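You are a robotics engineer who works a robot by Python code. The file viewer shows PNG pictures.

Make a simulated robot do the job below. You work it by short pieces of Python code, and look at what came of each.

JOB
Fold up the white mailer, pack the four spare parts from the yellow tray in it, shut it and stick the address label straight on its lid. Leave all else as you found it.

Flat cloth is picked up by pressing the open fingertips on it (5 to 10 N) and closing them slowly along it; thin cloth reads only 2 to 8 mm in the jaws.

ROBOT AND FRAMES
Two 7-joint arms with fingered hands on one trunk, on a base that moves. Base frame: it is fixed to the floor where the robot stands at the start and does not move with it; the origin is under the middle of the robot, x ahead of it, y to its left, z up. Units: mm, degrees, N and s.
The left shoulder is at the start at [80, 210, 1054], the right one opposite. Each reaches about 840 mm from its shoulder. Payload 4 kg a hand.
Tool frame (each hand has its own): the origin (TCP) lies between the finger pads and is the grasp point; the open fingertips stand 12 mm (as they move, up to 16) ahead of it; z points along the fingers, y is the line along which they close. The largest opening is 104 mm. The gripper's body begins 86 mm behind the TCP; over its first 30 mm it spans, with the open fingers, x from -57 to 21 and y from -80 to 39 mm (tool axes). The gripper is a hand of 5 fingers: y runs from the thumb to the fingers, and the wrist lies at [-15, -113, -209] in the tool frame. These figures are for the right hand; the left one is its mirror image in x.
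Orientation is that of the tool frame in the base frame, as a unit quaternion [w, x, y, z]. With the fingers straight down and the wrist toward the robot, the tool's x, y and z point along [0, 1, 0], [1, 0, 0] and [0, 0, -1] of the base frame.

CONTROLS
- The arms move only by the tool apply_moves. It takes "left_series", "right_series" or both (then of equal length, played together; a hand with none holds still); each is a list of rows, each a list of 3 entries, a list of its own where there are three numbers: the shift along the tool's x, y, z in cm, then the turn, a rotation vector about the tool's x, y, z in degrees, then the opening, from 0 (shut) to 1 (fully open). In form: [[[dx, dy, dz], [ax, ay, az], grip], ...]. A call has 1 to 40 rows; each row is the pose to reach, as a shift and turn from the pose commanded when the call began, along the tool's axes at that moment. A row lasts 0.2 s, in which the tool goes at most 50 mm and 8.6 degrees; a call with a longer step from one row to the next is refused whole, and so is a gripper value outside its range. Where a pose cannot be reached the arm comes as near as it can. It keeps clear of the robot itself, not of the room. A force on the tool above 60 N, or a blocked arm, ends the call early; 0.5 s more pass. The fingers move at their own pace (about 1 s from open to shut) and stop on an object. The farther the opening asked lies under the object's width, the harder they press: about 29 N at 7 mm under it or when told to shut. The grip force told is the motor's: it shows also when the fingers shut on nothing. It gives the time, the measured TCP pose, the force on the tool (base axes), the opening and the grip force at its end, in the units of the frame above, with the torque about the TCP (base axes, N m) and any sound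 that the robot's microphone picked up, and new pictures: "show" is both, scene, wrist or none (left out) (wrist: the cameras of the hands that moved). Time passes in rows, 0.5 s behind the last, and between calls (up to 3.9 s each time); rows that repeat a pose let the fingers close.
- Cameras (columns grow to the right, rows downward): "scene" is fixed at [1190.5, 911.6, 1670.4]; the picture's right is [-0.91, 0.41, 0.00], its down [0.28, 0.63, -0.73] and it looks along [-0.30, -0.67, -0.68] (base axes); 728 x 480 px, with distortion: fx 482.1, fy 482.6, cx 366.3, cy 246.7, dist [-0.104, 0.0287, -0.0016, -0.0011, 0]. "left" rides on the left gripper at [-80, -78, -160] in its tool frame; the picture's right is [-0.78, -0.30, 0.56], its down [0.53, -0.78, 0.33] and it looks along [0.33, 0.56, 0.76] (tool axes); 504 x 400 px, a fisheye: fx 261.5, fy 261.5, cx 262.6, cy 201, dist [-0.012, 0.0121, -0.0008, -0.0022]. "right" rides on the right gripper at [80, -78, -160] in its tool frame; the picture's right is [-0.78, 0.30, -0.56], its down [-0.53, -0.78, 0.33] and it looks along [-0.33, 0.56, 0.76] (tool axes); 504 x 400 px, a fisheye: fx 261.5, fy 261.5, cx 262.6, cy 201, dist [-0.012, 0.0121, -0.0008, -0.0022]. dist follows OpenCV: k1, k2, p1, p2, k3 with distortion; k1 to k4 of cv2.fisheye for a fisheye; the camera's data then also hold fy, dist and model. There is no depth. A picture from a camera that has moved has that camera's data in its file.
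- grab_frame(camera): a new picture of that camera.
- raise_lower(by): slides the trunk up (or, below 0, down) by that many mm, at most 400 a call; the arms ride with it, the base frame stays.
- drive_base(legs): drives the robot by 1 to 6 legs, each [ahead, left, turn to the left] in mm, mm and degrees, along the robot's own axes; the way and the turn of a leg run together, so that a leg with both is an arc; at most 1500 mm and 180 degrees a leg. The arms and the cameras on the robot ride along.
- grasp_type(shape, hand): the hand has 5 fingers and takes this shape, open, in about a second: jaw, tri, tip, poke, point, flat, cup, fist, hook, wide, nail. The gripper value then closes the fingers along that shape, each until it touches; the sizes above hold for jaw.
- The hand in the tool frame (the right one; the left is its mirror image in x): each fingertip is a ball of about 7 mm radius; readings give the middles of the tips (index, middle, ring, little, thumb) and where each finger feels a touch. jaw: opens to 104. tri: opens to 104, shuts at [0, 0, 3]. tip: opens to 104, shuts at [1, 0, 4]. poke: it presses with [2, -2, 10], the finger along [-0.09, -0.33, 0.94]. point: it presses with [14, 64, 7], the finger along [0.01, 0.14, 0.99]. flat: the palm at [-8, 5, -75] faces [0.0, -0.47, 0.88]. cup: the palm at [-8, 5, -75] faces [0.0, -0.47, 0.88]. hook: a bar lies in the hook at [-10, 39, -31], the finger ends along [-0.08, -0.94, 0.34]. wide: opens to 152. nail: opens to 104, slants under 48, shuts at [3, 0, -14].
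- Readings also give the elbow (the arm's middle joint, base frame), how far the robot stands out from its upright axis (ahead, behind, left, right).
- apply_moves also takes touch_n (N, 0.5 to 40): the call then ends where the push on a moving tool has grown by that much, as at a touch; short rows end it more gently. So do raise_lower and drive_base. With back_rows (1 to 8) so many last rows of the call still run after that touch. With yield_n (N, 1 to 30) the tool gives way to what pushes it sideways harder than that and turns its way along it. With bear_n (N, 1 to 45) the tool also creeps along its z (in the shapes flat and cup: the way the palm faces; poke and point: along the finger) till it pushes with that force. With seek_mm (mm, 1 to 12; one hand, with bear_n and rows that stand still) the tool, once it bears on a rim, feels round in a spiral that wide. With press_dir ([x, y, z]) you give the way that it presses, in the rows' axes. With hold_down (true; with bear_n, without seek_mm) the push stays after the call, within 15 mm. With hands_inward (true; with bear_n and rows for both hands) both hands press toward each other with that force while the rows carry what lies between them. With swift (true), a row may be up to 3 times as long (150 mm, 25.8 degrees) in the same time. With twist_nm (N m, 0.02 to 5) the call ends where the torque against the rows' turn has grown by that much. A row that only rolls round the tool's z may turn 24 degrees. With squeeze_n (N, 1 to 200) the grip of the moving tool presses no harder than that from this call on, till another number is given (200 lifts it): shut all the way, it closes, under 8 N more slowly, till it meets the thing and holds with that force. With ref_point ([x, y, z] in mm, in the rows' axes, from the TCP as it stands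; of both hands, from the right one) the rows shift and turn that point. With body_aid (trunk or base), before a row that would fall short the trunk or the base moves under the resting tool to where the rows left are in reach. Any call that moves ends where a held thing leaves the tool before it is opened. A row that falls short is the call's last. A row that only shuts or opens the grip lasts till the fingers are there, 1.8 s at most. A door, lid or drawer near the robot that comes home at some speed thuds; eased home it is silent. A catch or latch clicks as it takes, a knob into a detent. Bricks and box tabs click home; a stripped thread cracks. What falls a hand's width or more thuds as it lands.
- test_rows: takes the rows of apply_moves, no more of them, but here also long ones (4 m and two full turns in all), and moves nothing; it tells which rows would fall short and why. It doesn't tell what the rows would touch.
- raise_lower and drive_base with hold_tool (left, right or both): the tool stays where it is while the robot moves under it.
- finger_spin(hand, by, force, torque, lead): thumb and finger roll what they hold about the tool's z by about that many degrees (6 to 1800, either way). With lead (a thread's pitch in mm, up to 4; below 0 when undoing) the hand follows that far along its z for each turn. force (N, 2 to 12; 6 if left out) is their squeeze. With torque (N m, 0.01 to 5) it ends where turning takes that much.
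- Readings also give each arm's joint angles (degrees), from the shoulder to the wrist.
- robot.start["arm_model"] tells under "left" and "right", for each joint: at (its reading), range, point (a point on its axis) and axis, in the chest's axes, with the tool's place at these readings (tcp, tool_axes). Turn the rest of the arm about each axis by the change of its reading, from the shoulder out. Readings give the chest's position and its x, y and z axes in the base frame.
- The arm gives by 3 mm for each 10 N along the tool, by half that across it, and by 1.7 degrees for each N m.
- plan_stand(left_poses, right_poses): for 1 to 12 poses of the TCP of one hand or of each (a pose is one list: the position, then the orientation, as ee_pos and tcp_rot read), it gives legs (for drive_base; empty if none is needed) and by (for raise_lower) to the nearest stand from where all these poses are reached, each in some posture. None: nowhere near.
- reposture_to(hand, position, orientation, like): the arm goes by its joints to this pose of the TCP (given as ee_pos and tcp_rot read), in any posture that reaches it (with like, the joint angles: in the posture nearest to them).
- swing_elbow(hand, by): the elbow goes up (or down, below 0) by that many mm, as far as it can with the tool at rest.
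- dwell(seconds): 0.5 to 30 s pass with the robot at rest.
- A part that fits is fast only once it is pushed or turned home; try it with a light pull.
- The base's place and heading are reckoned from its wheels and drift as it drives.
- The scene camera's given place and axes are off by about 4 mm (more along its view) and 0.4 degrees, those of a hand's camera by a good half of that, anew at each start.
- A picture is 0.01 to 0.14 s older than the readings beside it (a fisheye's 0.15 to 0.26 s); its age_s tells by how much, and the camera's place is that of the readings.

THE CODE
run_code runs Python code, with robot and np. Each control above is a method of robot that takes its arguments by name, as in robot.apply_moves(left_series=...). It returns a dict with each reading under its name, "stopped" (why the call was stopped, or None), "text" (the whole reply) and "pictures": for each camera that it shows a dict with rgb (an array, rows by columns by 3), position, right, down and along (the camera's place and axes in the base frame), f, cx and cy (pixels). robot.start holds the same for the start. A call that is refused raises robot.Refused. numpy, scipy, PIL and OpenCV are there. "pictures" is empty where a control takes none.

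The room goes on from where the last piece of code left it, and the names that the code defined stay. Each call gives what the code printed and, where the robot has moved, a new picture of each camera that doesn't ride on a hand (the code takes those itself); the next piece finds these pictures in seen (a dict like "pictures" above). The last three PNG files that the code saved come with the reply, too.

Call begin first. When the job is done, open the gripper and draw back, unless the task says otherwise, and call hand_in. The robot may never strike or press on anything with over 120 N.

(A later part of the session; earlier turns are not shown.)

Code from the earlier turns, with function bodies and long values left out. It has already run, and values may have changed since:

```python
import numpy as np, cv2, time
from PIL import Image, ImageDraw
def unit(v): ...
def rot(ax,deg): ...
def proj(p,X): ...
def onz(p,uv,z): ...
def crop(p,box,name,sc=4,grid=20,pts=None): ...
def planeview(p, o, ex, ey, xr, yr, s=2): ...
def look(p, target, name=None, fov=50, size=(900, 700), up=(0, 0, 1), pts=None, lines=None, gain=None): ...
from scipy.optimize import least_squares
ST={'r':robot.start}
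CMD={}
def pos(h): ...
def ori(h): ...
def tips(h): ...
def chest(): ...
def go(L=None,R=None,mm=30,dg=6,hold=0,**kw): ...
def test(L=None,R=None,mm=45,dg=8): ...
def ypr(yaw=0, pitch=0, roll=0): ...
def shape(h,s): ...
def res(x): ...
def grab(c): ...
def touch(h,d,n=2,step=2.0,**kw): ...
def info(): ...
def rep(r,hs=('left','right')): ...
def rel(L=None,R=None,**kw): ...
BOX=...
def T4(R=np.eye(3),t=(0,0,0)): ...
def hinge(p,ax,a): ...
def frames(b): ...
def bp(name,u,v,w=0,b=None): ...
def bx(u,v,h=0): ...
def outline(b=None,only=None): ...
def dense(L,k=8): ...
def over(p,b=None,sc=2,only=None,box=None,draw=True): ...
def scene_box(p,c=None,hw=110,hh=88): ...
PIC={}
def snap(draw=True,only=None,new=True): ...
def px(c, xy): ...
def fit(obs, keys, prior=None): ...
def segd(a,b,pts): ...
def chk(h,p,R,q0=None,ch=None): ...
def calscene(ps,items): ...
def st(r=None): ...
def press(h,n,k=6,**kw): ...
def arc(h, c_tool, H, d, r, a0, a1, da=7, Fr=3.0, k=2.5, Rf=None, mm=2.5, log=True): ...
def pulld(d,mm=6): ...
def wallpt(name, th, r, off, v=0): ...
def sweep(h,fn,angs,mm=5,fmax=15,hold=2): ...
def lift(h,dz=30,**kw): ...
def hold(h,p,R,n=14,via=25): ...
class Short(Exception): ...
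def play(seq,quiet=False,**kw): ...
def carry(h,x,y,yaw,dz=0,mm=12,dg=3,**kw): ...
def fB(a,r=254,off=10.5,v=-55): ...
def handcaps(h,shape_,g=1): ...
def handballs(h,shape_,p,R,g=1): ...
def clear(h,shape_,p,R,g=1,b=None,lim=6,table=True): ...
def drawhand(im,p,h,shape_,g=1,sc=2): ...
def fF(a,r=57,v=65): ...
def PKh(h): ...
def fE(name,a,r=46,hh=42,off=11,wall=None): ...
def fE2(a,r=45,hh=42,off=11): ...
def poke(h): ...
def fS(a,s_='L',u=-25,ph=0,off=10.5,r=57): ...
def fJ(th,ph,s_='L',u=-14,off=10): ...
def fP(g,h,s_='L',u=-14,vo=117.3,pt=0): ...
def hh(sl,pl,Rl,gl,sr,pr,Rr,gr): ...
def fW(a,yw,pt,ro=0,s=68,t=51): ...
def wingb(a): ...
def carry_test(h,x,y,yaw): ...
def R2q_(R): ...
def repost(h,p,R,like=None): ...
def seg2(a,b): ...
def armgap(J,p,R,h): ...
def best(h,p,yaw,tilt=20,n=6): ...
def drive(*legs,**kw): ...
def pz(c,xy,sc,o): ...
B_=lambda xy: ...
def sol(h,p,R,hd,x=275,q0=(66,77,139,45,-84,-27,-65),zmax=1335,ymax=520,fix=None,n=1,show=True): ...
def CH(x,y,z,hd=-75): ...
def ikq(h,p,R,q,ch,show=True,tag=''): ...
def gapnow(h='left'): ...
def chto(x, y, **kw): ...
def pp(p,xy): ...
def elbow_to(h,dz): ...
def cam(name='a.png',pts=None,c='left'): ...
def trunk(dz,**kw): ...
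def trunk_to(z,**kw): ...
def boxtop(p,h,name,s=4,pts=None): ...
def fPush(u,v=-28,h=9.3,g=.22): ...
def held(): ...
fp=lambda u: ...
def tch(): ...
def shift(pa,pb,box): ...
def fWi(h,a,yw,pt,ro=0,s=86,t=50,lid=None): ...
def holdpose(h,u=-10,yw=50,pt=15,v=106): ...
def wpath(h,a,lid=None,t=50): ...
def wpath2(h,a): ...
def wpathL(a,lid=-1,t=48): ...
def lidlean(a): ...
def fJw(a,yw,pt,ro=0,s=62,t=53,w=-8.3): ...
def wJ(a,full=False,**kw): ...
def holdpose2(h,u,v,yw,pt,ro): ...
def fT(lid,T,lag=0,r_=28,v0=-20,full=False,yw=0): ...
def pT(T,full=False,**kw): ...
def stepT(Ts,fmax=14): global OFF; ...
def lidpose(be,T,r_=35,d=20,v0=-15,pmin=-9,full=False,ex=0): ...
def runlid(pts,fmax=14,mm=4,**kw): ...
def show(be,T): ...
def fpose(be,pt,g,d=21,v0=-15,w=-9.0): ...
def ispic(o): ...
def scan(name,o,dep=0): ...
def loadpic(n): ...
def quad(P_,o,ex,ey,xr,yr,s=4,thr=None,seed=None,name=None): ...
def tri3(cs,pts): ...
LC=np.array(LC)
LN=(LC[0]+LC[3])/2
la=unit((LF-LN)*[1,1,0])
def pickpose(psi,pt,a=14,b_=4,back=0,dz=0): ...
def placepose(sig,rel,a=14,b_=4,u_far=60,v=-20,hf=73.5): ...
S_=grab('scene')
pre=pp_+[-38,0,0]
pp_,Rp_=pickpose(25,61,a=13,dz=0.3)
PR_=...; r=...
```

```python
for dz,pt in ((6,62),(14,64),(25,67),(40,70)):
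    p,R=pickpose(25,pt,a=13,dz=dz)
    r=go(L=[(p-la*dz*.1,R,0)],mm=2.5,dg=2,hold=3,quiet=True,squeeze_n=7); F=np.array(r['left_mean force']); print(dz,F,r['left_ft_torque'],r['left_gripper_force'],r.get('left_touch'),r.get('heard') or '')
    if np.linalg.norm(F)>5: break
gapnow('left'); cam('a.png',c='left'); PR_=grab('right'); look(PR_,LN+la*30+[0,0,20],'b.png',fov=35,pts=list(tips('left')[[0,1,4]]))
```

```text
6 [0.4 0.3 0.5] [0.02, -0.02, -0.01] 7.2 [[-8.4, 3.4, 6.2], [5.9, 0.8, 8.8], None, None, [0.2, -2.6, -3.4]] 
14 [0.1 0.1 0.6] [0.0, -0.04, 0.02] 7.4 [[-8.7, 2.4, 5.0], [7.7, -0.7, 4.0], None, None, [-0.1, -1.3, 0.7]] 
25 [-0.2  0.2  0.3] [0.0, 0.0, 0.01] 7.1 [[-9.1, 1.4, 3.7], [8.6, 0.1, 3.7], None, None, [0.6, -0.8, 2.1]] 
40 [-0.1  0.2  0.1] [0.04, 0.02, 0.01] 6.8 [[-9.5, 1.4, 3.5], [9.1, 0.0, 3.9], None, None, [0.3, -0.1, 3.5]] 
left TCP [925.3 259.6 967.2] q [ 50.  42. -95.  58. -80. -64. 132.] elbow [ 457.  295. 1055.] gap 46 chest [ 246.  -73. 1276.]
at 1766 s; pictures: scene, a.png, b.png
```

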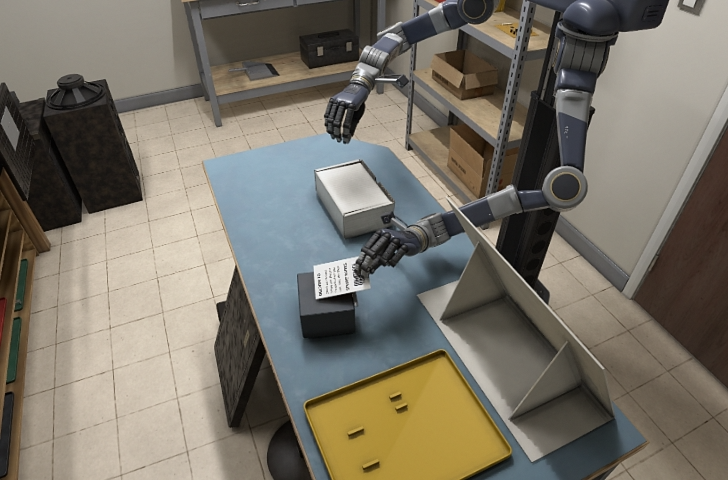

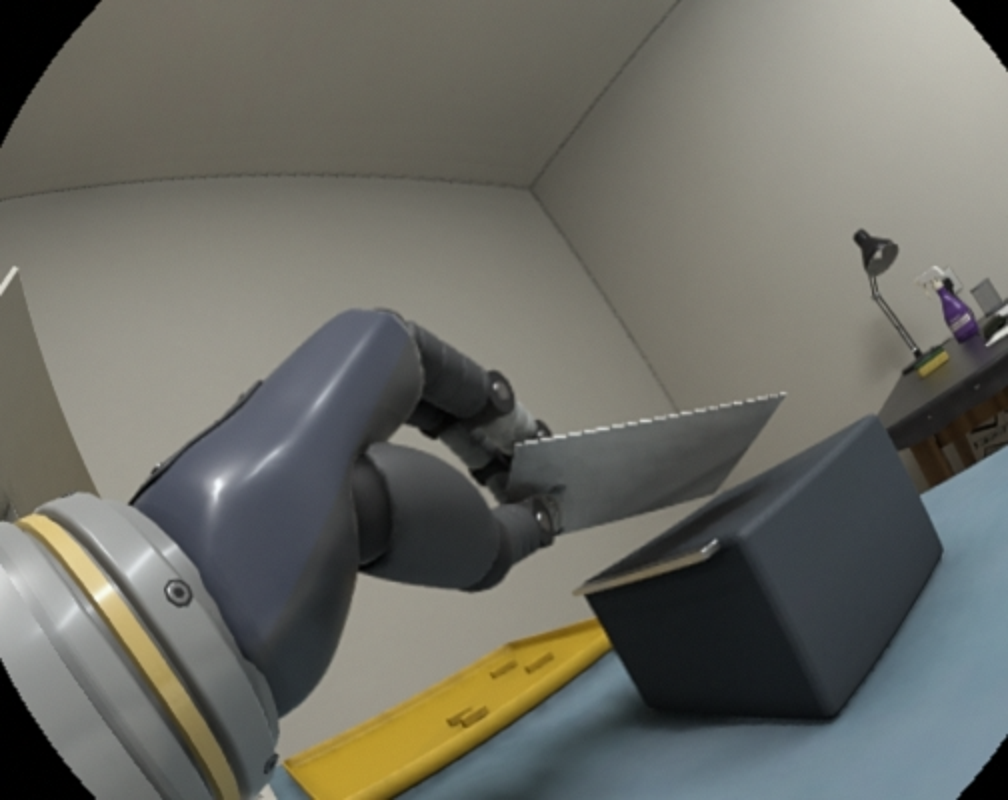

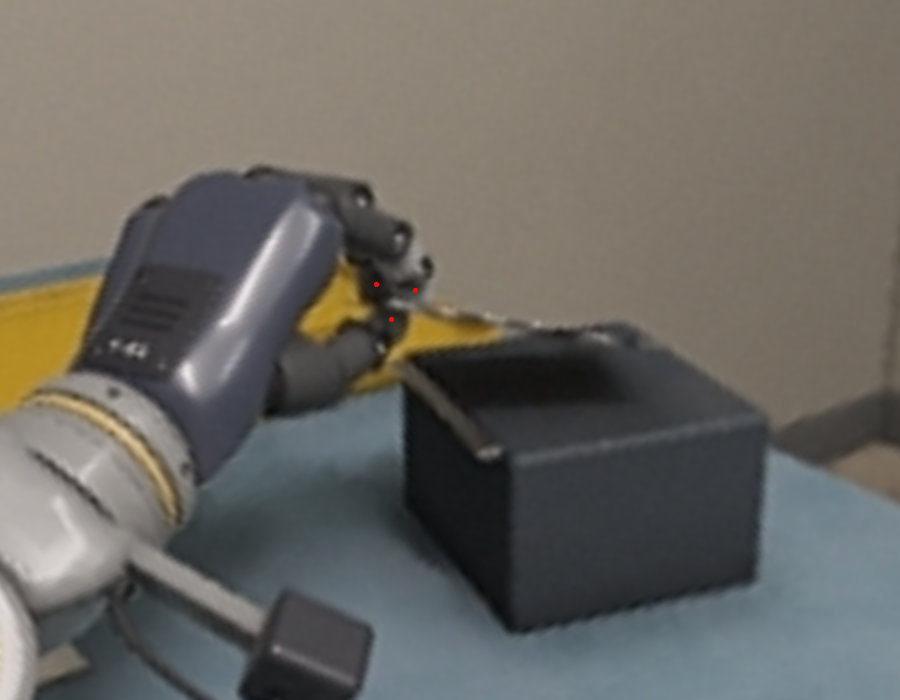

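```python
p,R=CMD['left'][:2]
r=go(L=[(p+[-10,-10,55],R,0)],R=[((760,-270,1100),ypr(20,25),.1)],mm=12,quiet=True); gapnow('left')
r=go(L=[((850,150,1045),ypr(25,70),0)],mm=10,hold=2); gapnow('left'); info()
r=drive([0,-200,0]); rep(r); info(); cam('a.png',c='left'); cam('b.png',c='right')
```

```text
left TCP [ 914.3  249.  1020.9] q [ 57.  43. -94.  72. -76. -60. 120.] elbow [ 439.  309. 1057.] gap 63 chest [ 246.  -73. 1276.]
t=1773.5 L p=[849.3, 150.4, 1045.3] F=[-0.17, 0.01, -0.08]m open=0.0 gf=6.8
  left_touch: [[-9.1, 0.1, 2.9], [9.0, -0.8, 3.2], None, None, [0.1, 0.4, 2.9]]
left TCP [ 849.3  150.4 1045.3] q [  57.   34. -100.   89.  -76.  -72.  103.] elbow [ 419.  282. 1031.] gap 150 chest [ 245.  -73. 1277.]
left elbow [418.9, 281.9, 1027.5] q [56.6, 34.2, -100.0, 88.7, -76.4, -71.9, 103.4] tips [[857.9, 144.6, 1049.4], [850.3, 150.9, 1038.8]]
right elbow [379.1, -546.3, 1140.1] q [68.3, 63.9, -82.0, 117.0, 45.4, -50.0, 25.6] tips [[767.1, -260.8, 1101.9], [747.9, -274.0, 1091.6]]
[229.3, -271.3, -3.2] [615.0, 270.0, 440.0, 545.0] None None
t=1775.7 L p=[838.6, -49.8, 1045.8] F=[0.1, -0.2, 0.4] open=0.1 gf=7.1
R p=[747.8, -470.5, 1098.4] F=[-0.1, -0.5, -0.2] open=10.0 gf=0.1
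  left_touch: [[-8.7, -0.3, 2.9], [8.9, 0.3, 2.4], None, None, [0.0, -0.2, 3.5]]
left elbow [410.4, 81.6, 1028.0] q [56.5, 34.3, -99.9, 88.7, -76.3, -71.9, 103.2] tips [[847.1, -55.9, 1050.6], [838.7, -49.4, 1039.8]]
right elbow [367.3, -749.1, 1142.9] q [68.3, 63.9, -82.0, 117.0, 45.4, -50.0, 25.5] tips [[757.2, -460.9, 1100.8], [738.0, -474.1, 1090.4]]
at 1776 s; pictures: scene, a.png, b.png
```

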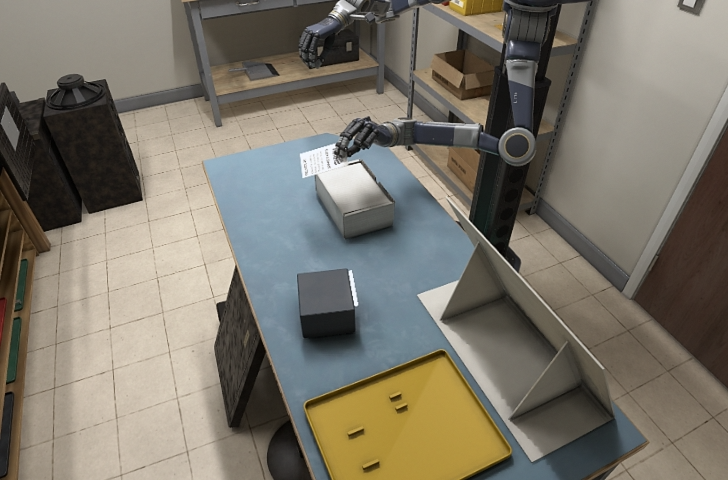

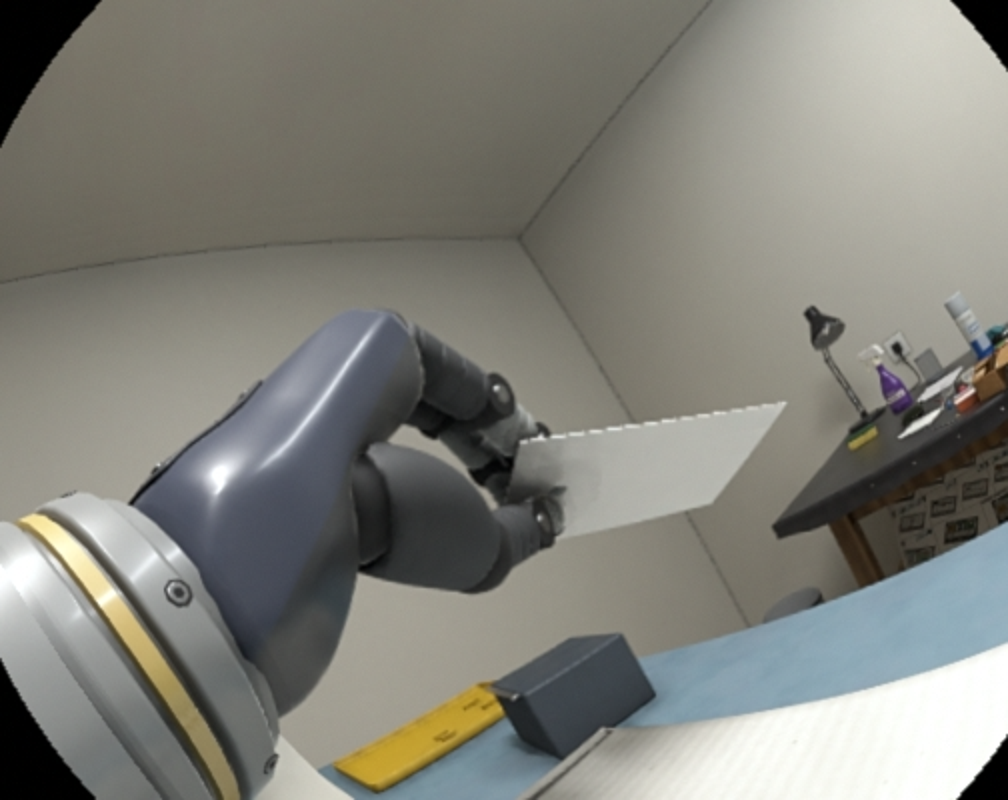

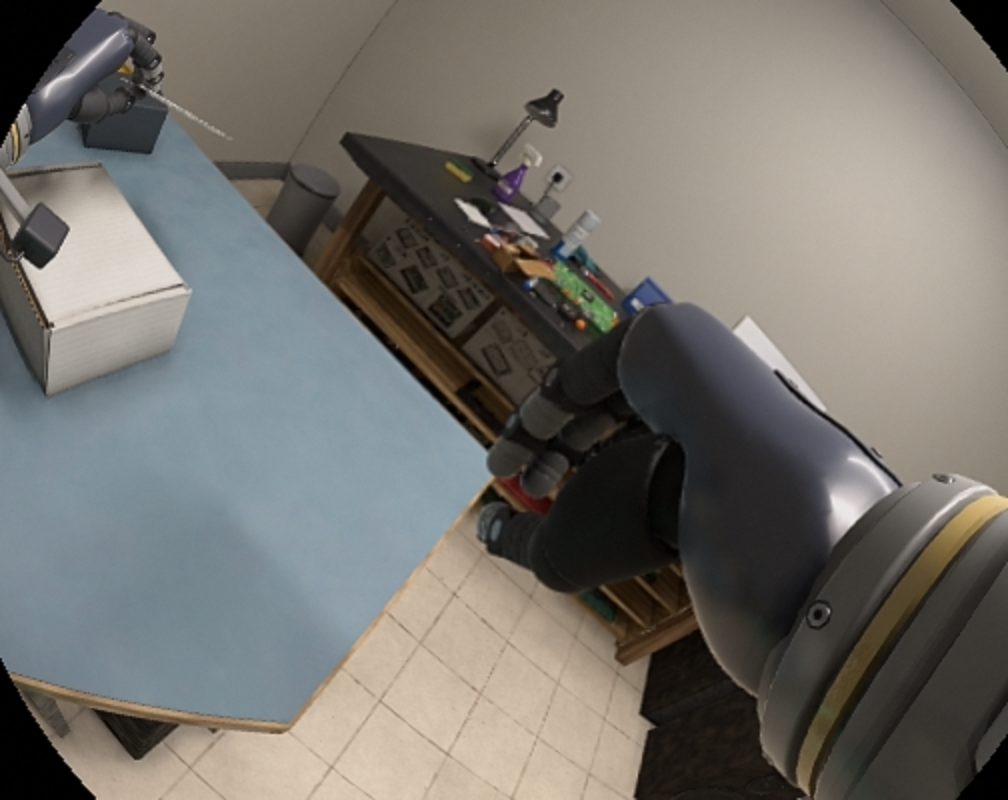

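```python
PIC['left']=grab('left'); Pl=PIC['left']
crop(Pl,(230,180,410,290),'a.png',sc=6,grid=10)
LP=np.array([[0,-38,0],[114,-38,0],[114,38,0],[0,38,0.]])
def labM(x):  # label frame in left tool frame: x=(rel yaw, tilt about tool x, tilt about tool z, a, b, y offset)
    n=np.array([0,1.,0]); l=rot(n,-x[0])@np.array([0,0,1.]); Rl=np.c_[l,np.cross(n,l),n]; Rl=rot([1,0,0],x[1])@rot([0,0,1],x[2])@Rl
    return Rl,np.array([0,x[5],3.3])-Rl@np.array([x[3],x[4],0])
def labW(x,p=None,R=None,pts=LP):
    p=pos('left') if p is None else p; R=ori('left') if R is None else R; Rl,t=labM(x); return (pts@Rl.T+t)@R.T+p
XL=np.array([41,0,0,13,4,0.]); print(proj(Pl,labW(XL)).round(1))
```

```text
[[264.  220.9]
 [392.5 201.8]
 [350.3 247.7]
 [243.1 271.6]]
at 1776 s; pictures: a.png
```

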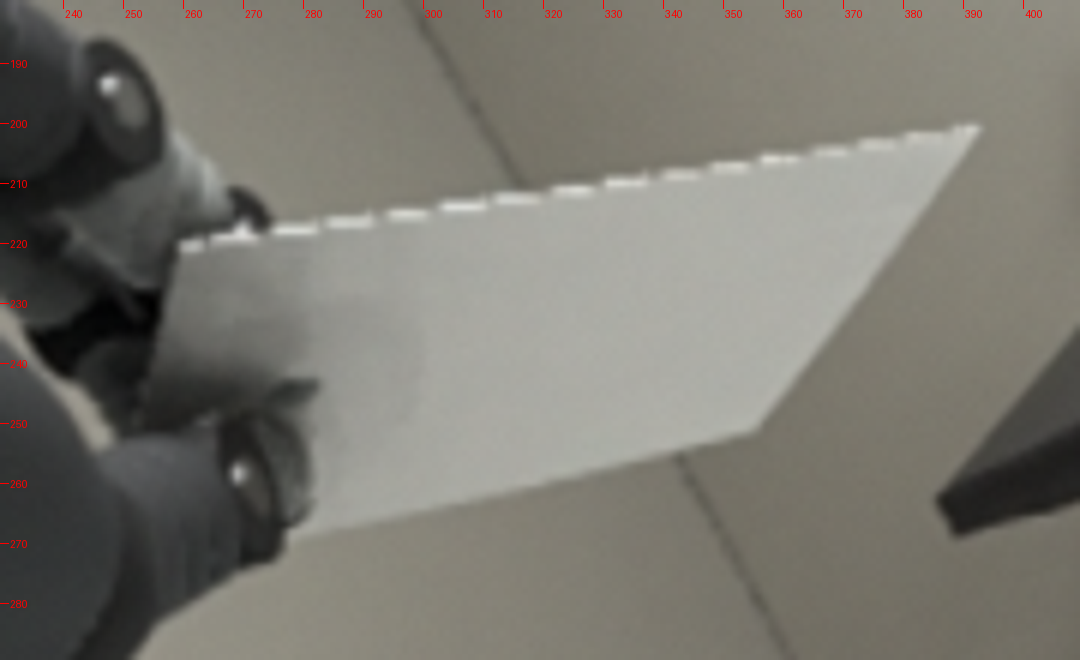

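```python
def dline(p,a,b): d=unit(b-a); return (p-a)[0]*d[1]-(p-a)[1]*d[0]
def resL(x):
    W=labW(x); uv=proj(Pl,W); e=list((uv[:3]-np.array([[259.5,220.5],[393.2,200.7],[356.2,251.3]])).ravel())
    m=proj(Pl,np.array([W[3]*.8+W[2]*.2,W[3]*.6+W[2]*.4,W[0]*.7+W[3]*.3,W[0]*.5+W[3]*.5]))
    e+=[dline(np.array([279.5,269.2]),m[0],m[1]),dline(np.array([253.7,246.2]),m[2],m[3])]
    return np.r_[e,x[5]/.7,x[1]/6,x[2]/4]
s_=least_squares(resL,XL); XL=s_.x; print(XL.round(1),s_.fun.round(2))
def labpose(sig,u_far=60,v=-20,hf=73.5,dyaw=0,x=None):
    x=XL if x is None else x
    du=unit(bx(1,0)-bx(0,0)); dv=unit(bx(0,1)-bx(0,0)); ez_=np.array([0,0,1.]); du=rot(ez_,dyaw)@du; s_=np.radians(sig)
    l=du*np.cos(s_)-ez_*np.sin(s_); n=du*np.sin(s_)+ez_*np.cos(s_); Rw=np.c_[l,np.cross(n,l),n]; tw=bx(u_far,v,hf)-l*114
    Rl,t=labM(x); R=Rw@Rl.T; return tw-R@t,R
ch=chest(); q=ST['r']['left_joint angles']
for sig,hf in ((24,115),(24,73.5),(21,73.5),(19,73.5)):
    p,R=labpose(sig,hf=hf); q=ikq('left',p,R,q,ch,tag=str((sig,hf))); print('   ',clear('left','jaw',p,R,0,None,lim=16),'wrist',(p+R@[15,-113,-209]).round(),'cam',(p+R@[-80,-78,-160]).round())
t=test(L=[labpose(24,hf=115),labpose(22)])
```

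```text
[44.2  4.5 -1.9 11.8  0.5 -0. ] [ 0.1  0.1  0.   0.   0.  -0.  -0.1  0.1 -0.   0.8 -0.5]
(24, 115) [ 766.  -96. 1010.] q [ 43.  24. -99.  80. -88. -92.  83.] err 0.0 0.0 elbow [ 404.   26. 1003.] gap 309
     wrist [ 570. -221.  956.] cam [ 676. -258.  948.]
(24, 73.5) [766. -96. 969.] q [ 39.  22. -97.  71. -88. -94.  90.] err 0.0 0.0 elbow [ 405.   16. 1000.] gap 315
    t0-F:7 t1-F:13 wrist2-table:16 wrist [ 570. -221.  915.] cam [ 676. -258.  907.]
(21, 73.5) [764. -96. 963.] q [ 36.  23. -96.  68. -90. -97.  94.] err 0.0 0.0 elbow [ 408.   12. 1000.] gap 316
    wrist2-table:1 t0-F:1 t1-F:7 t1-LID:15 cam-table:16 t1-T:16 wrist [ 571. -221.  900.] cam [ 677. -258.  897.]
(19, 73.5) [762. -96. 960.] q [ 34.  23. -95.  65. -90. -99.  97.] err 0.0 0.0 elbow [ 411.    8. 1000.] gap 317
    wrist2-table:-9 t0-F:-1 t1-F:2 cam-table:9 t1-LID:11 t1-T:12 t0-T:15 t2-LID:15 wrist [ 572. -221.  890.] cam [ 678. -258.  891.]
every row is in reach
left fingertips at the last pose, as now bent (base frame): [[774.0, -100.0, 967.0], [763.0, -87.0, 971.0], [701.0, -122.0, 980.0], [690.0, -117.0, 985.0], [764.0, -93.0, 959.0]]
at 1776 s; pictures: scene
```

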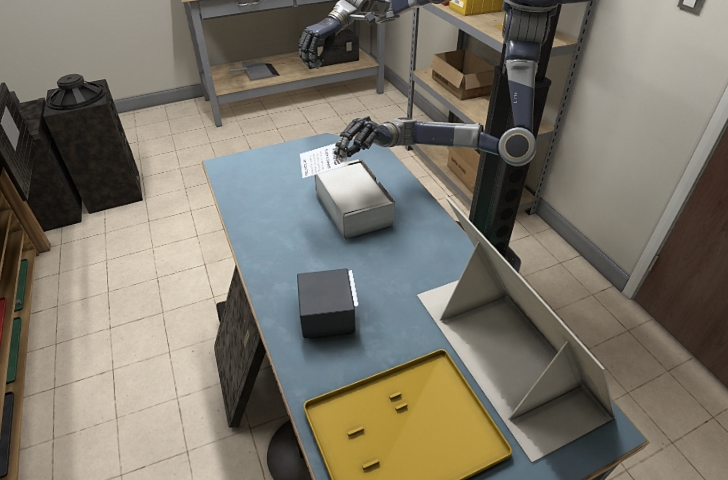

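```python
ph_,Rh_=labpose(25,hf=115)
r=go(L=[(ph_+[20,10,30],Rh_,0),(ph_,Rh_,0)],mm=8,dg=3,hold=1); 
poke('right')
VR=[((900,-200,1030),ypr(35,5)),((900,-130,1010),ypr(60,10))]
q=ST['r']['right_joint angles']
for p,R in VR: q=ikq('right',p,R,q,chest()); print('   ',hh('jaw',ph_,Rh_,0,'poke',p,R,1),(np.array(p)+R@[80,-78,-160]).round())
t=test(R=[((820,-330,1090),ypr(30,15))]+VR)
```

```text
t=1778.8 L p=[766.5, -95.5, 1010.8] F=[-0.4, 1.0, -0.4] open=0.0 gf=6.3
  left_touch: [[-8.4, 0.4, 3.0], [8.0, 0.5, 2.9], None, None, [-0.1, 0.0, 4.0]]
 [ 900 -200 1030] q [ -4.  78. -74.  44.  64. -51.   9.] err 0.0 0.0 elbow [ 592. -502. 1209.] gap 447
    palm-cam:111 [ 779. -187. 1183.]
 [ 900 -130 1010] q [-19.  78. -56.  16.  84. -49. -44.] err 0.0 0.0 elbow [ 583. -424. 1201.] gap 406
    palm-cam:84 [ 778. -181. 1154.]
every row is in reach
right fingertips at the last pose, as now bent (base frame): [[899.0, -128.0, 1007.0], [902.0, -145.0, 1055.0], [914.0, -157.0, 1064.0], [922.0, -166.0, 1069.0], [890.0, -136.0, 1050.0]]
at 1783 s; pictures: scene
```

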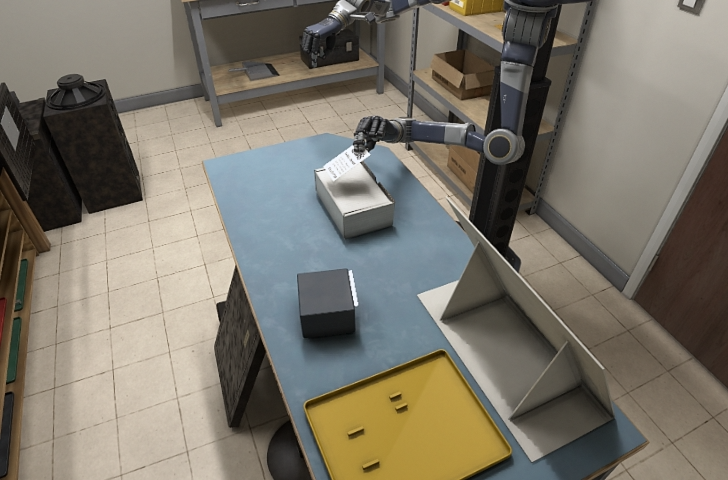

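```python
PRs=[]
r=go(R=[((820,-330,1090),ypr(30,15))],mm=25,quiet=True)
for p,R in [VR[0],((915,-140,1020),ypr(20,5))]:
    print(hh('jaw',ph_,Rh_,0,'poke',p,R,1))
    r=go(R=[(p,R)],mm=15,hold=3,quiet=True); PRs.append(grab('right'))
PIC['left']=grab('left'); PIC['right']=PRs[-1]
for P_,nm in zip(PRs,'ab'):
    im=over(P_,only=['LID','F','SL','SR','PL','PR']); d=ImageDraw.Draw(im); uv=(proj(P_,labW(XL))+.5)*2; d.line([tuple(x) for x in list(uv)+[uv[0]]],fill=(0,255,0)); im.save(nm+'.png')
im=over(PIC['left'],only=['LID','F','SL','SR','PL','PR']); d=ImageDraw.Draw(im); uv=(proj(PIC['left'],labW(XL))+.5)*2; d.line([tuple(x) for x in list(uv)+[uv[0]]],fill=(0,255,0)); im.save('c.png')
```

```text
palm-cam:111
i1-t0:91
at 1790 s; pictures: scene, a.png, b.png, c.png
```

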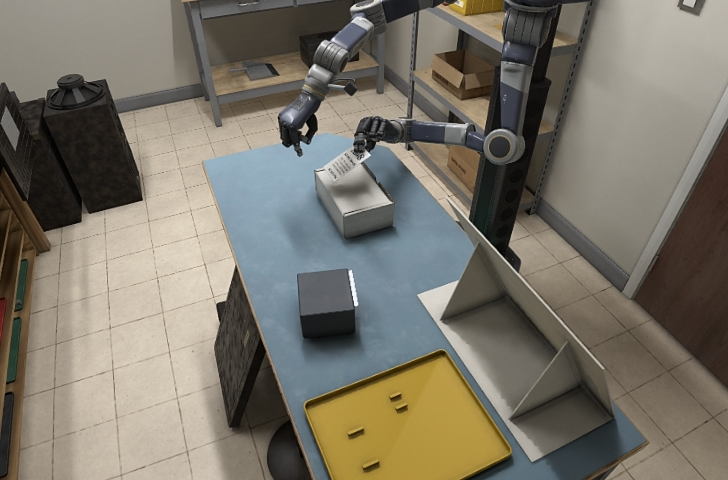

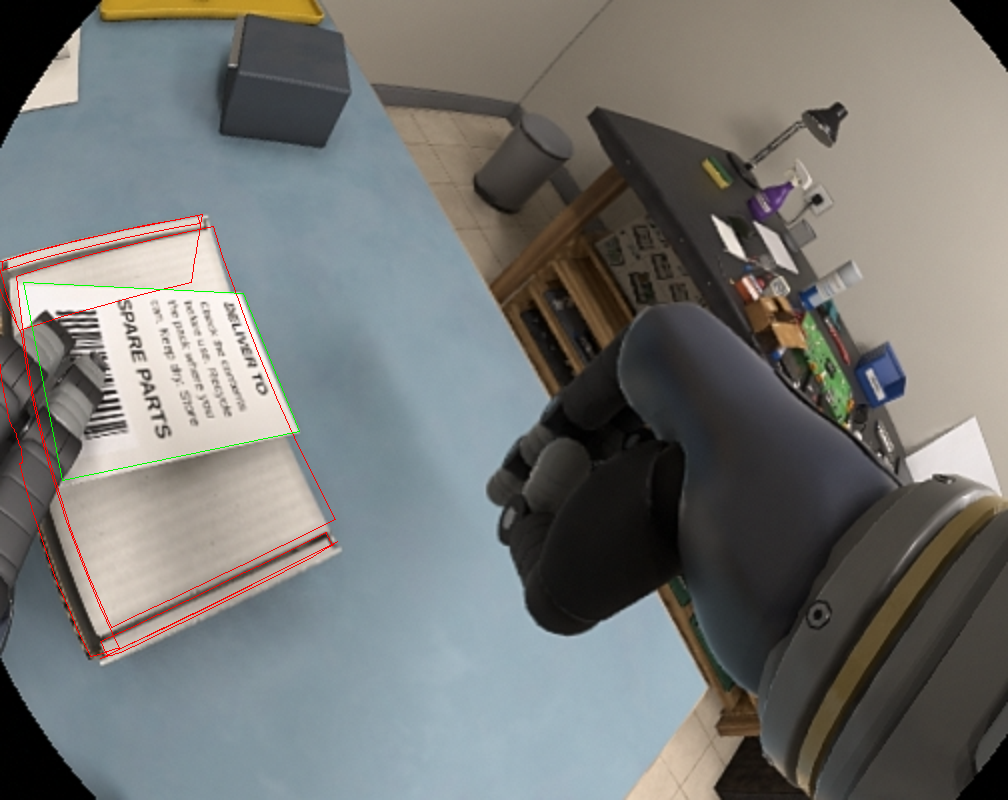

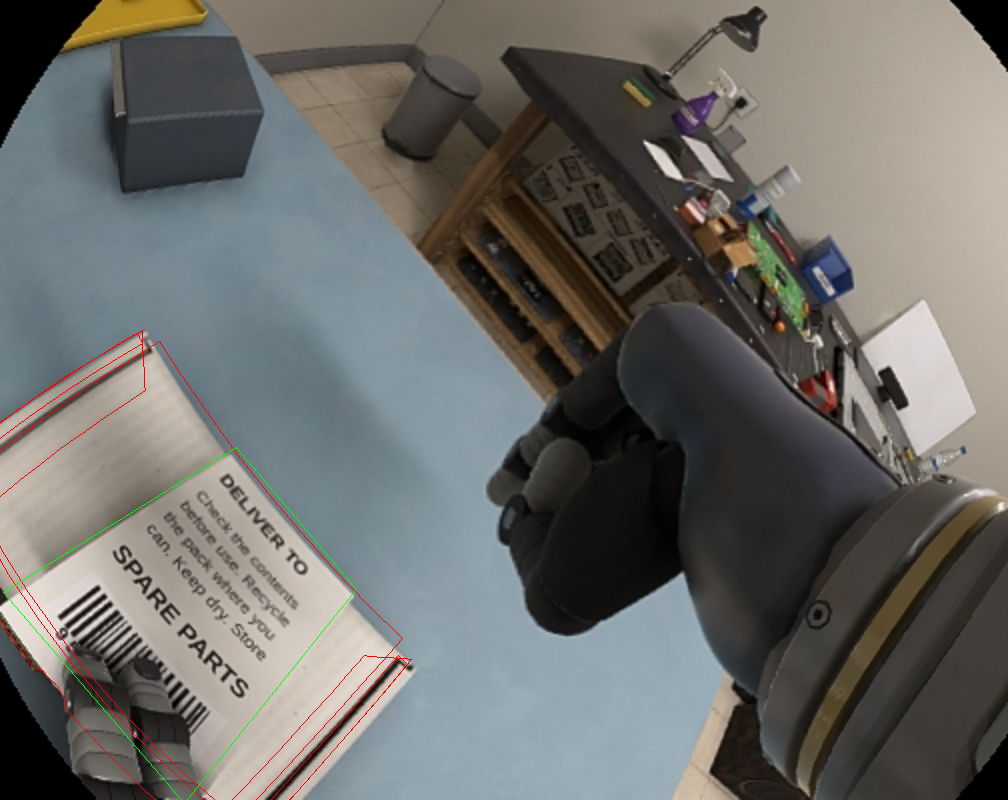

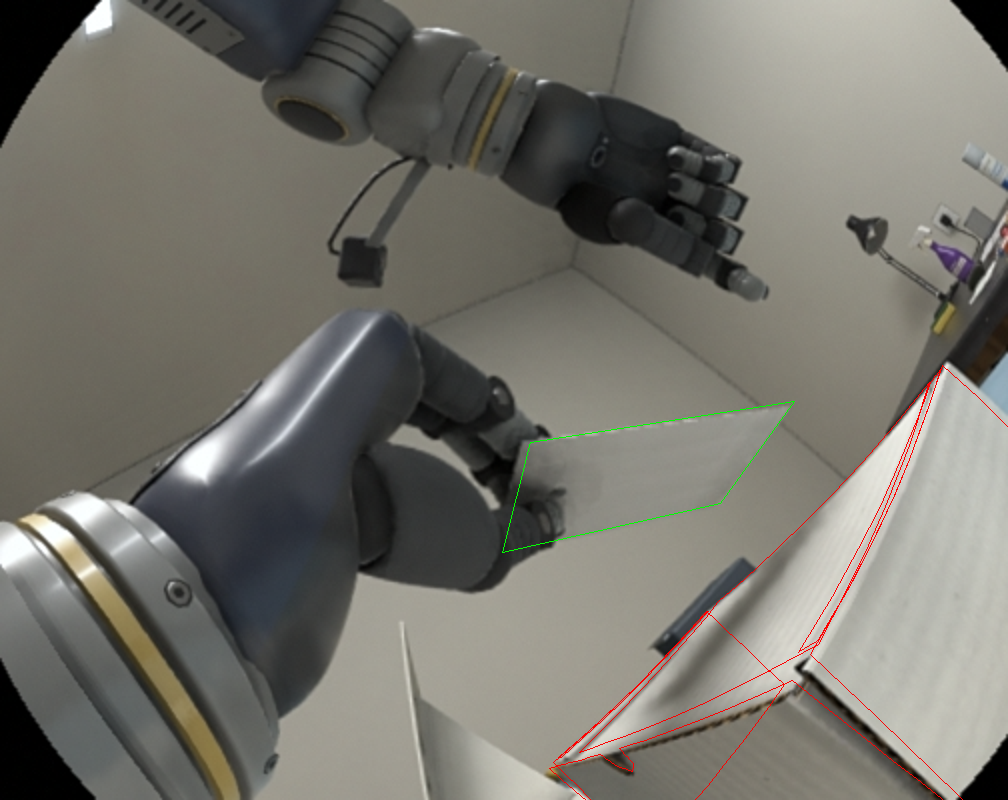

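```python
def lidview(P_,h=72.5,s=4,pts=None):
    du=unit(bx(1,0)-bx(0,0)); dv=unit(bx(0,1)-bx(0,0))
    im=Image.fromarray(planeview(P_,bx(0,0,h),-dv,-du,(-125,125),(-85,85),s)); d=ImageDraw.Draw(im); f=lambda u,v:((125-v)*s,(85-u)*s)
    for u in range(-80,81,10):
        d.text((2,f(u,0)[1]-5),str(u),fill=(255,0,0))
        for v in range(-120,121,10): x,y=f(u,v); d.point([x,y],fill=(255,0,0)); d.line([x-1,y,x+1,y],fill=(255,0,0))
    for v in range(-120,121,20): d.text((f(0,v)[0]-8,2),str(v),fill=(255,0,0))
    if pts is not None: d.line([f(*p) for p in list(pts)+[pts[0]]],fill=(0,255,0))
    return im
lidview(PRs[0]).save('a.png'); lidview(PRs[1]).save('b.png')
W=labW(XL); ex=unit(W[0]-W[3]); ey=unit(W[0]-W[1]); cen=W.mean(0); ims=[]
for P_ in PRs:
    im=Image.fromarray(planeview(P_,cen,ex,ey,(-50,50),(-68,68),5)); d=ImageDraw.Draw(im); d.rectangle([12*5,11*5,88*5,125*5],outline=(0,255,0)); ims.append(np.array(im))
Image.fromarray(np.hstack(ims)).save('c.png')
def tobox(p): return (np.array(p)-bx(0,0,0))@rot([0,0,1],BOX['yaw'])
print(tobox(W).round(1))
```

```text
[[-41.8 -56.2 160.8]
 [ 61.4 -56.8 112.4]
 [ 61.8  19.2 112.2]
 [-41.4  19.8 160.6]]
at 1790 s; pictures: a.png, b.png, c.png
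```

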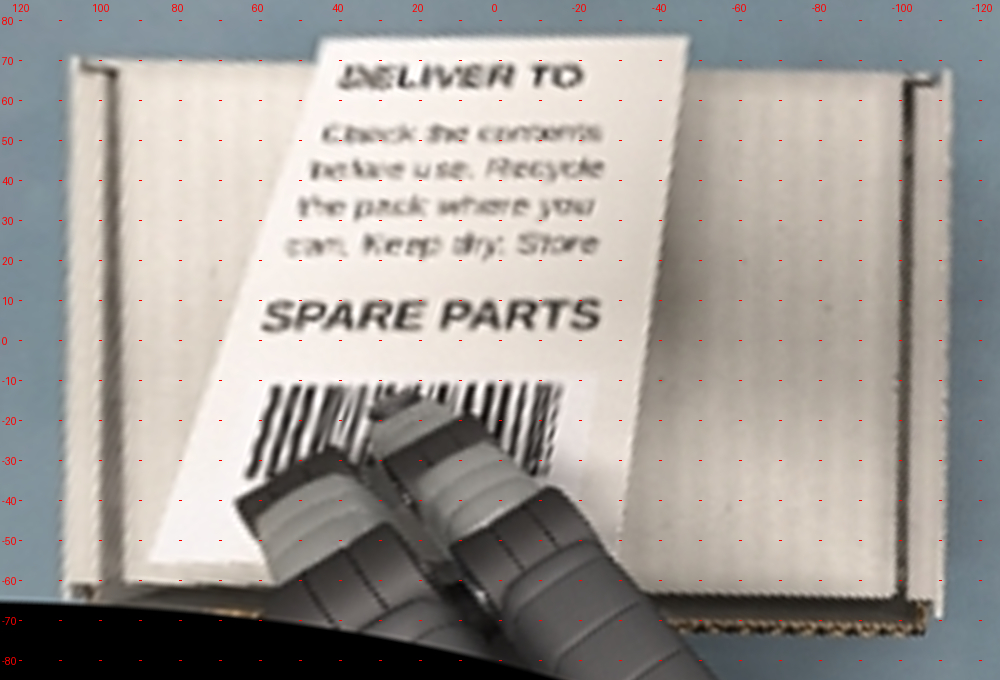

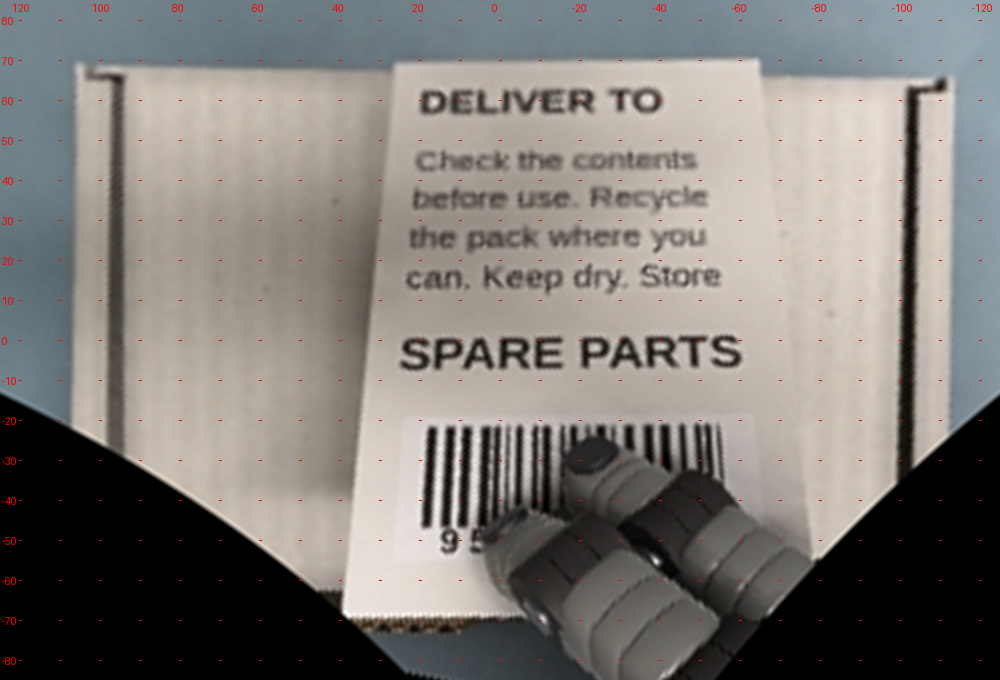

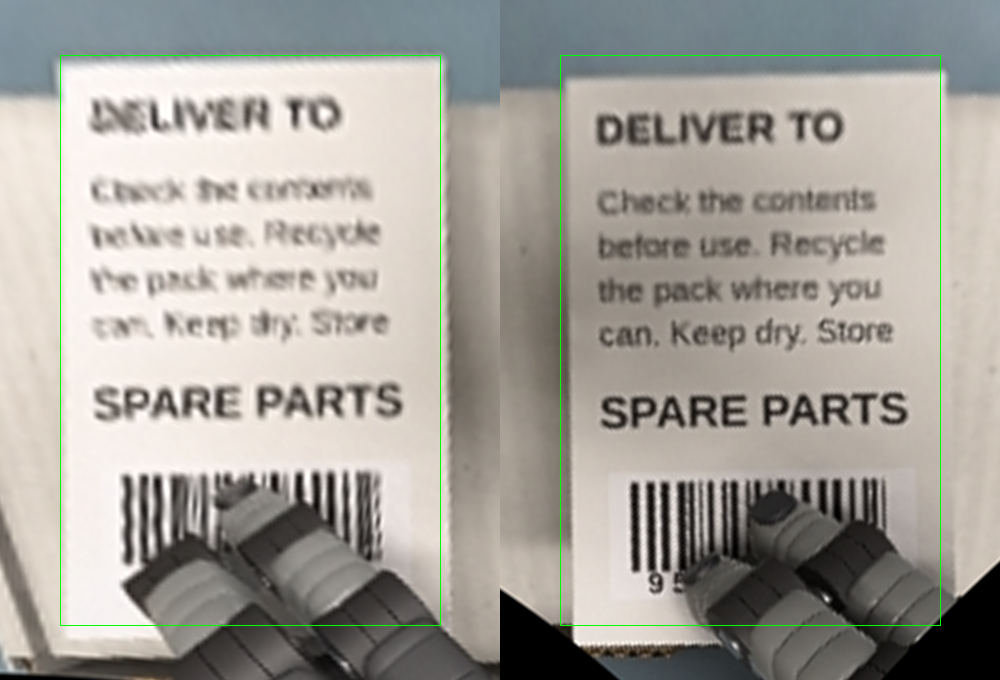

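```python
c0=bx(0,-2.7,0); BOX.update(x=float(c0[0]),y=float(c0[1]),yaw=BOX['yaw']-1.0)
TG=dict(u_far=60,v=-18.8,dyaw=-0.4)
pf,Rf=labpose(24.5,hf=73.5,**TG)
def pinpose(yw,pt,u=51,v=-20,h=86.5):
    R=ypr(BOX['yaw']+yw,pt); return bx(u,v,h)-R@PKh('right'),R
for yw,pt in [(20,5),(35,5),(50,5),(35,15),(65,10)]:
    p,R=pinpose(yw,pt); ikq('right',p,R,ST['r']['right_joint angles'],chest(),tag=str((yw,pt))); print('    ',hh('jaw',pf,Rf,.1,'poke',p,R,1),(p+R@[80,-78,-160]).round())
r=go(L=[(*labpose(25,hf=95,**TG),0)],mm=5,hold=1,quiet=True)
r=go(L=[(*labpose(25,hf=81,**TG),0)],mm=3,hold=3); info()
PRs=[grab('right')]; r=go(R=[VR[0]],mm=15,hold=3,quiet=True); PRs.append(grab('right'))
lidview(PRs[0],h=74).save('a.png'); lidview(PRs[1],h=74).save('b.png')
def lshow(nm='c.png'):
    PIC['left']=grab('left'); im=over(PIC['left'],only=['LID','F']); d=ImageDraw.Draw(im); uv=(proj(PIC['left'],labW(XL))+.5)*2; d.line([tuple(x) for x in list(uv)+[uv[0]]],fill=(0,255,0)); im.crop((380,280,1008,780)).resize((1256,1000),Image.BICUBIC).save(nm)
lshow(); print(tobox(labW(XL)).round(1))
```

```text
(20, 5) [ 851. -102.  943.] q [-22.  73. -82.  36.  42. -49.  51.] err 0.0 0.0 elbow [ 577. -413. 1185.] gap 324
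     i2-t0:10 [ 738.  -56. 1095.]
(35, 5) [ 852. -102.  943.] q [-18.  72. -79.  37.  53. -42.  26.] err 0.0 0.0 elbow [ 579. -432. 1179.] gap 351
     i1-t0:15 [ 731.  -87. 1095.]
(50, 5) [ 853. -102.  943.] q [-18.  70. -71.  31.  68. -41.  -7.] err 0.0 0.0 elbow [ 576. -432. 1170.] gap 356
     i1-t0:25 [ 732. -118. 1095.]
(35, 15) [ 851. -103.  942.] q [-12.  67. -81.  48.  35. -35.  41.] err 0.0 0.0 elbow [ 574. -464. 1155.] gap 365
     i1-t0:8 [ 710. -101. 1076.]
(65, 10) [ 853. -102.  942.] q [-18.  68. -57.  25.  81. -43. -42.] err 0.0 0.0 elbow [ 569. -431. 1153.] gap 366
     i1-t0:36 [ 735. -161. 1086.]
t=1794.0 L p=[766.3, -95.4, 976.4] F=[0.05, -0.03, -0.09]m open=0.0 gf=6.9
  left_touch: [[-7.9, 0.4, 2.4], [8.3, -0.1, 3.9], None, None, [0.2, -1.3, 2.6]]
left elbow [402.1, 27.7, 1003.4] q [43.0, 22.9, -101.1, 75.6, -87.9, -92.9, 87.4] tips [[774.7, -99.3, 977.9], [766.2, -93.2, 970.0]]
right elbow [587.3, -423.0, 1225.2] q [-19.7, 81.0, -76.6, 27.5, 53.7, -50.3, 31.0] tips [[915.1, -138.0, 1017.1], [906.3, -136.2, 1060.1]]
[[-43.3 -54.8 128. ]
 [ 59.8 -55.4  79.4]
 [ 60.1  20.6  79.1]
 [-43.   21.2 127.7]]
at 1796 s; pictures: scene, a.png, b.png, c.png
```

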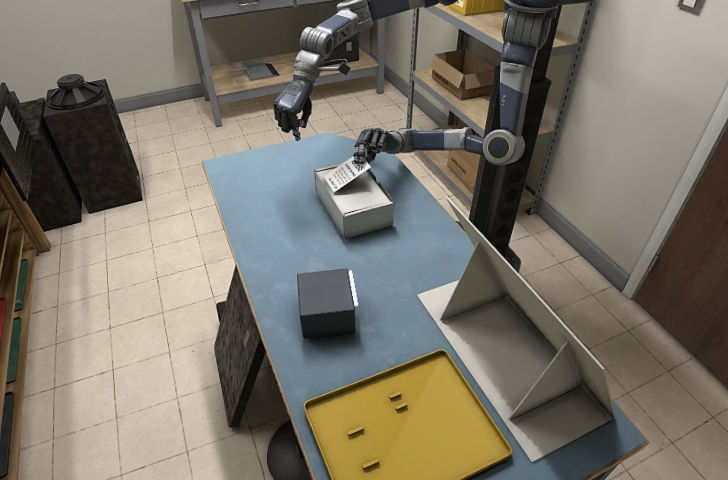

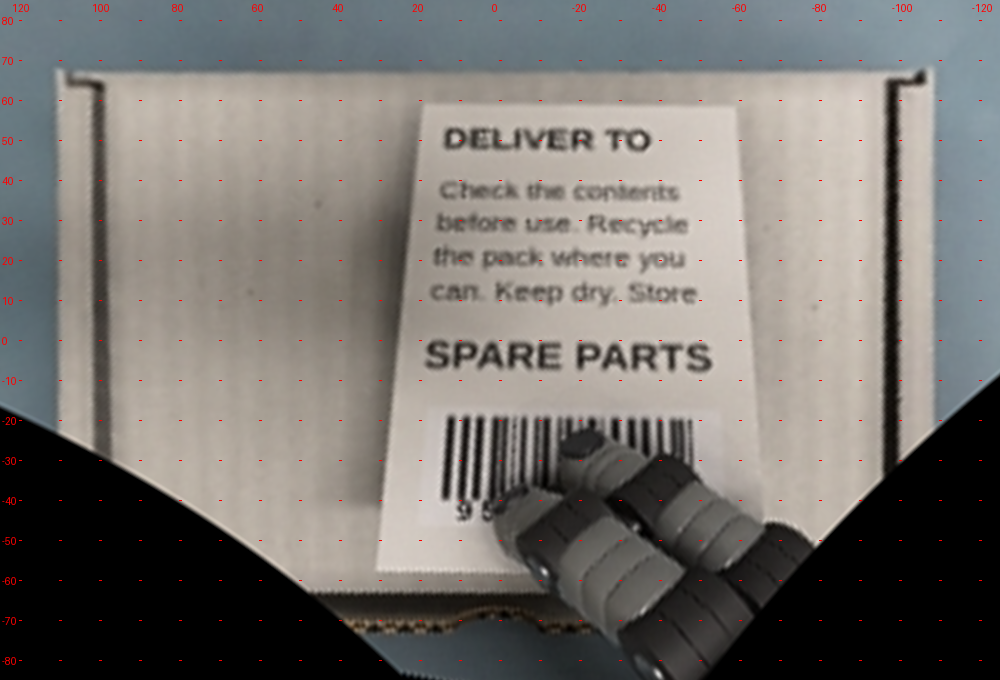

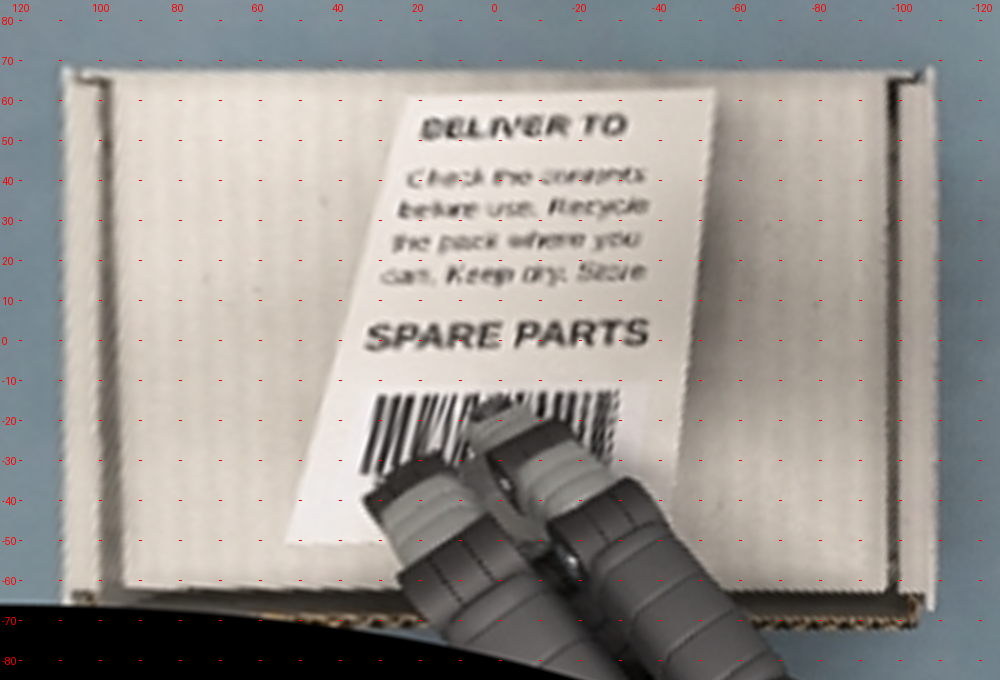

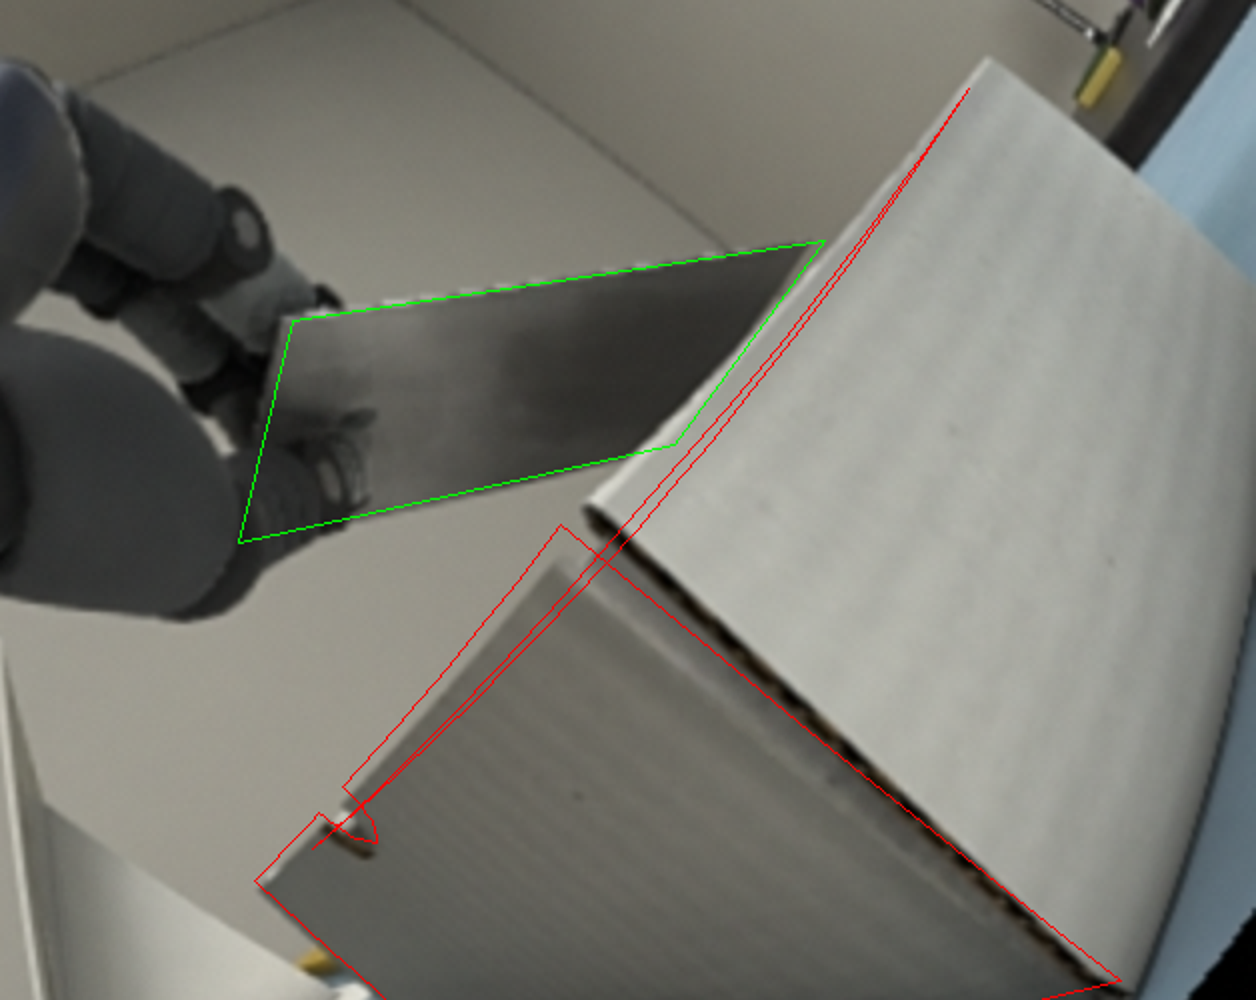

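```python
pP,RP=pinpose(55,6,u=51,v=-21,h=86)
print(hh('jaw',pf,Rf,.15,'poke',pP,RP,1)); t=test(R=[(pP+[5,-20,60],RP),(pP,RP)])
r=go(R=[(pP+[8,-25,65],RP),(pP+[0,0,24],RP)],mm=12,hold=2,quiet=True)
PR_=grab('right'); lidview(PR_,h=74).save('a.png')
for hf in (77,74.5,72.5):
    r=go(L=[(*labpose(24.5,hf=hf,**TG),0)],mm=1.5,hold=3,quiet=True); print(hf,r['left_mean force'],r['left_ft_torque'],r.get('left_touch'),tobox(labW(XL))[1:3].round(1).tolist(),r.get('heard') or '')
PR_=grab('right'); lidview(PR_,h=74).save('b.png'); lshow()
```

```text
i1-t0:27
every row is in reach
right fingertips at the last pose, as now bent (base frame): [[853.0, -101.0, 939.0], [855.0, -116.0, 988.0], [866.0, -128.0, 997.0], [874.0, -138.0, 1002.0], [844.0, -106.0, 982.0]]
77 [-0.05, 0.06, 0.06] [-0.01, 0.01, 0.0] [[-8.6, -0.1, 3.0], [8.6, 0.1, 3.2], None, None, [0.7, -0.1, 3.0]] [[61.0, -56.4, 76.9], [61.9, 19.6, 76.5]] 
74.5 [0.15, 0.12, 0.28] [-0.01, 0.0, -0.02] [[-8.7, 0.3, 3.5], [8.7, 0.6, 3.4], None, None, [0.1, 0.8, 2.9]] [[60.4, -55.6, 72.7], [61.3, 20.4, 72.3]] 
72.5 [0.28, -0.08, -0.08] [0.0, -0.02, 0.05] [[-9.1, -0.3, 2.9], [8.6, 0.2, 3.2], None, None, [0.3, -0.2, 3.7]] [[59.9, -55.5, 71.7], [60.9, 20.5, 71.3]]
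at 1803 s; pictures: scene, a.png, b.png, c.png
```

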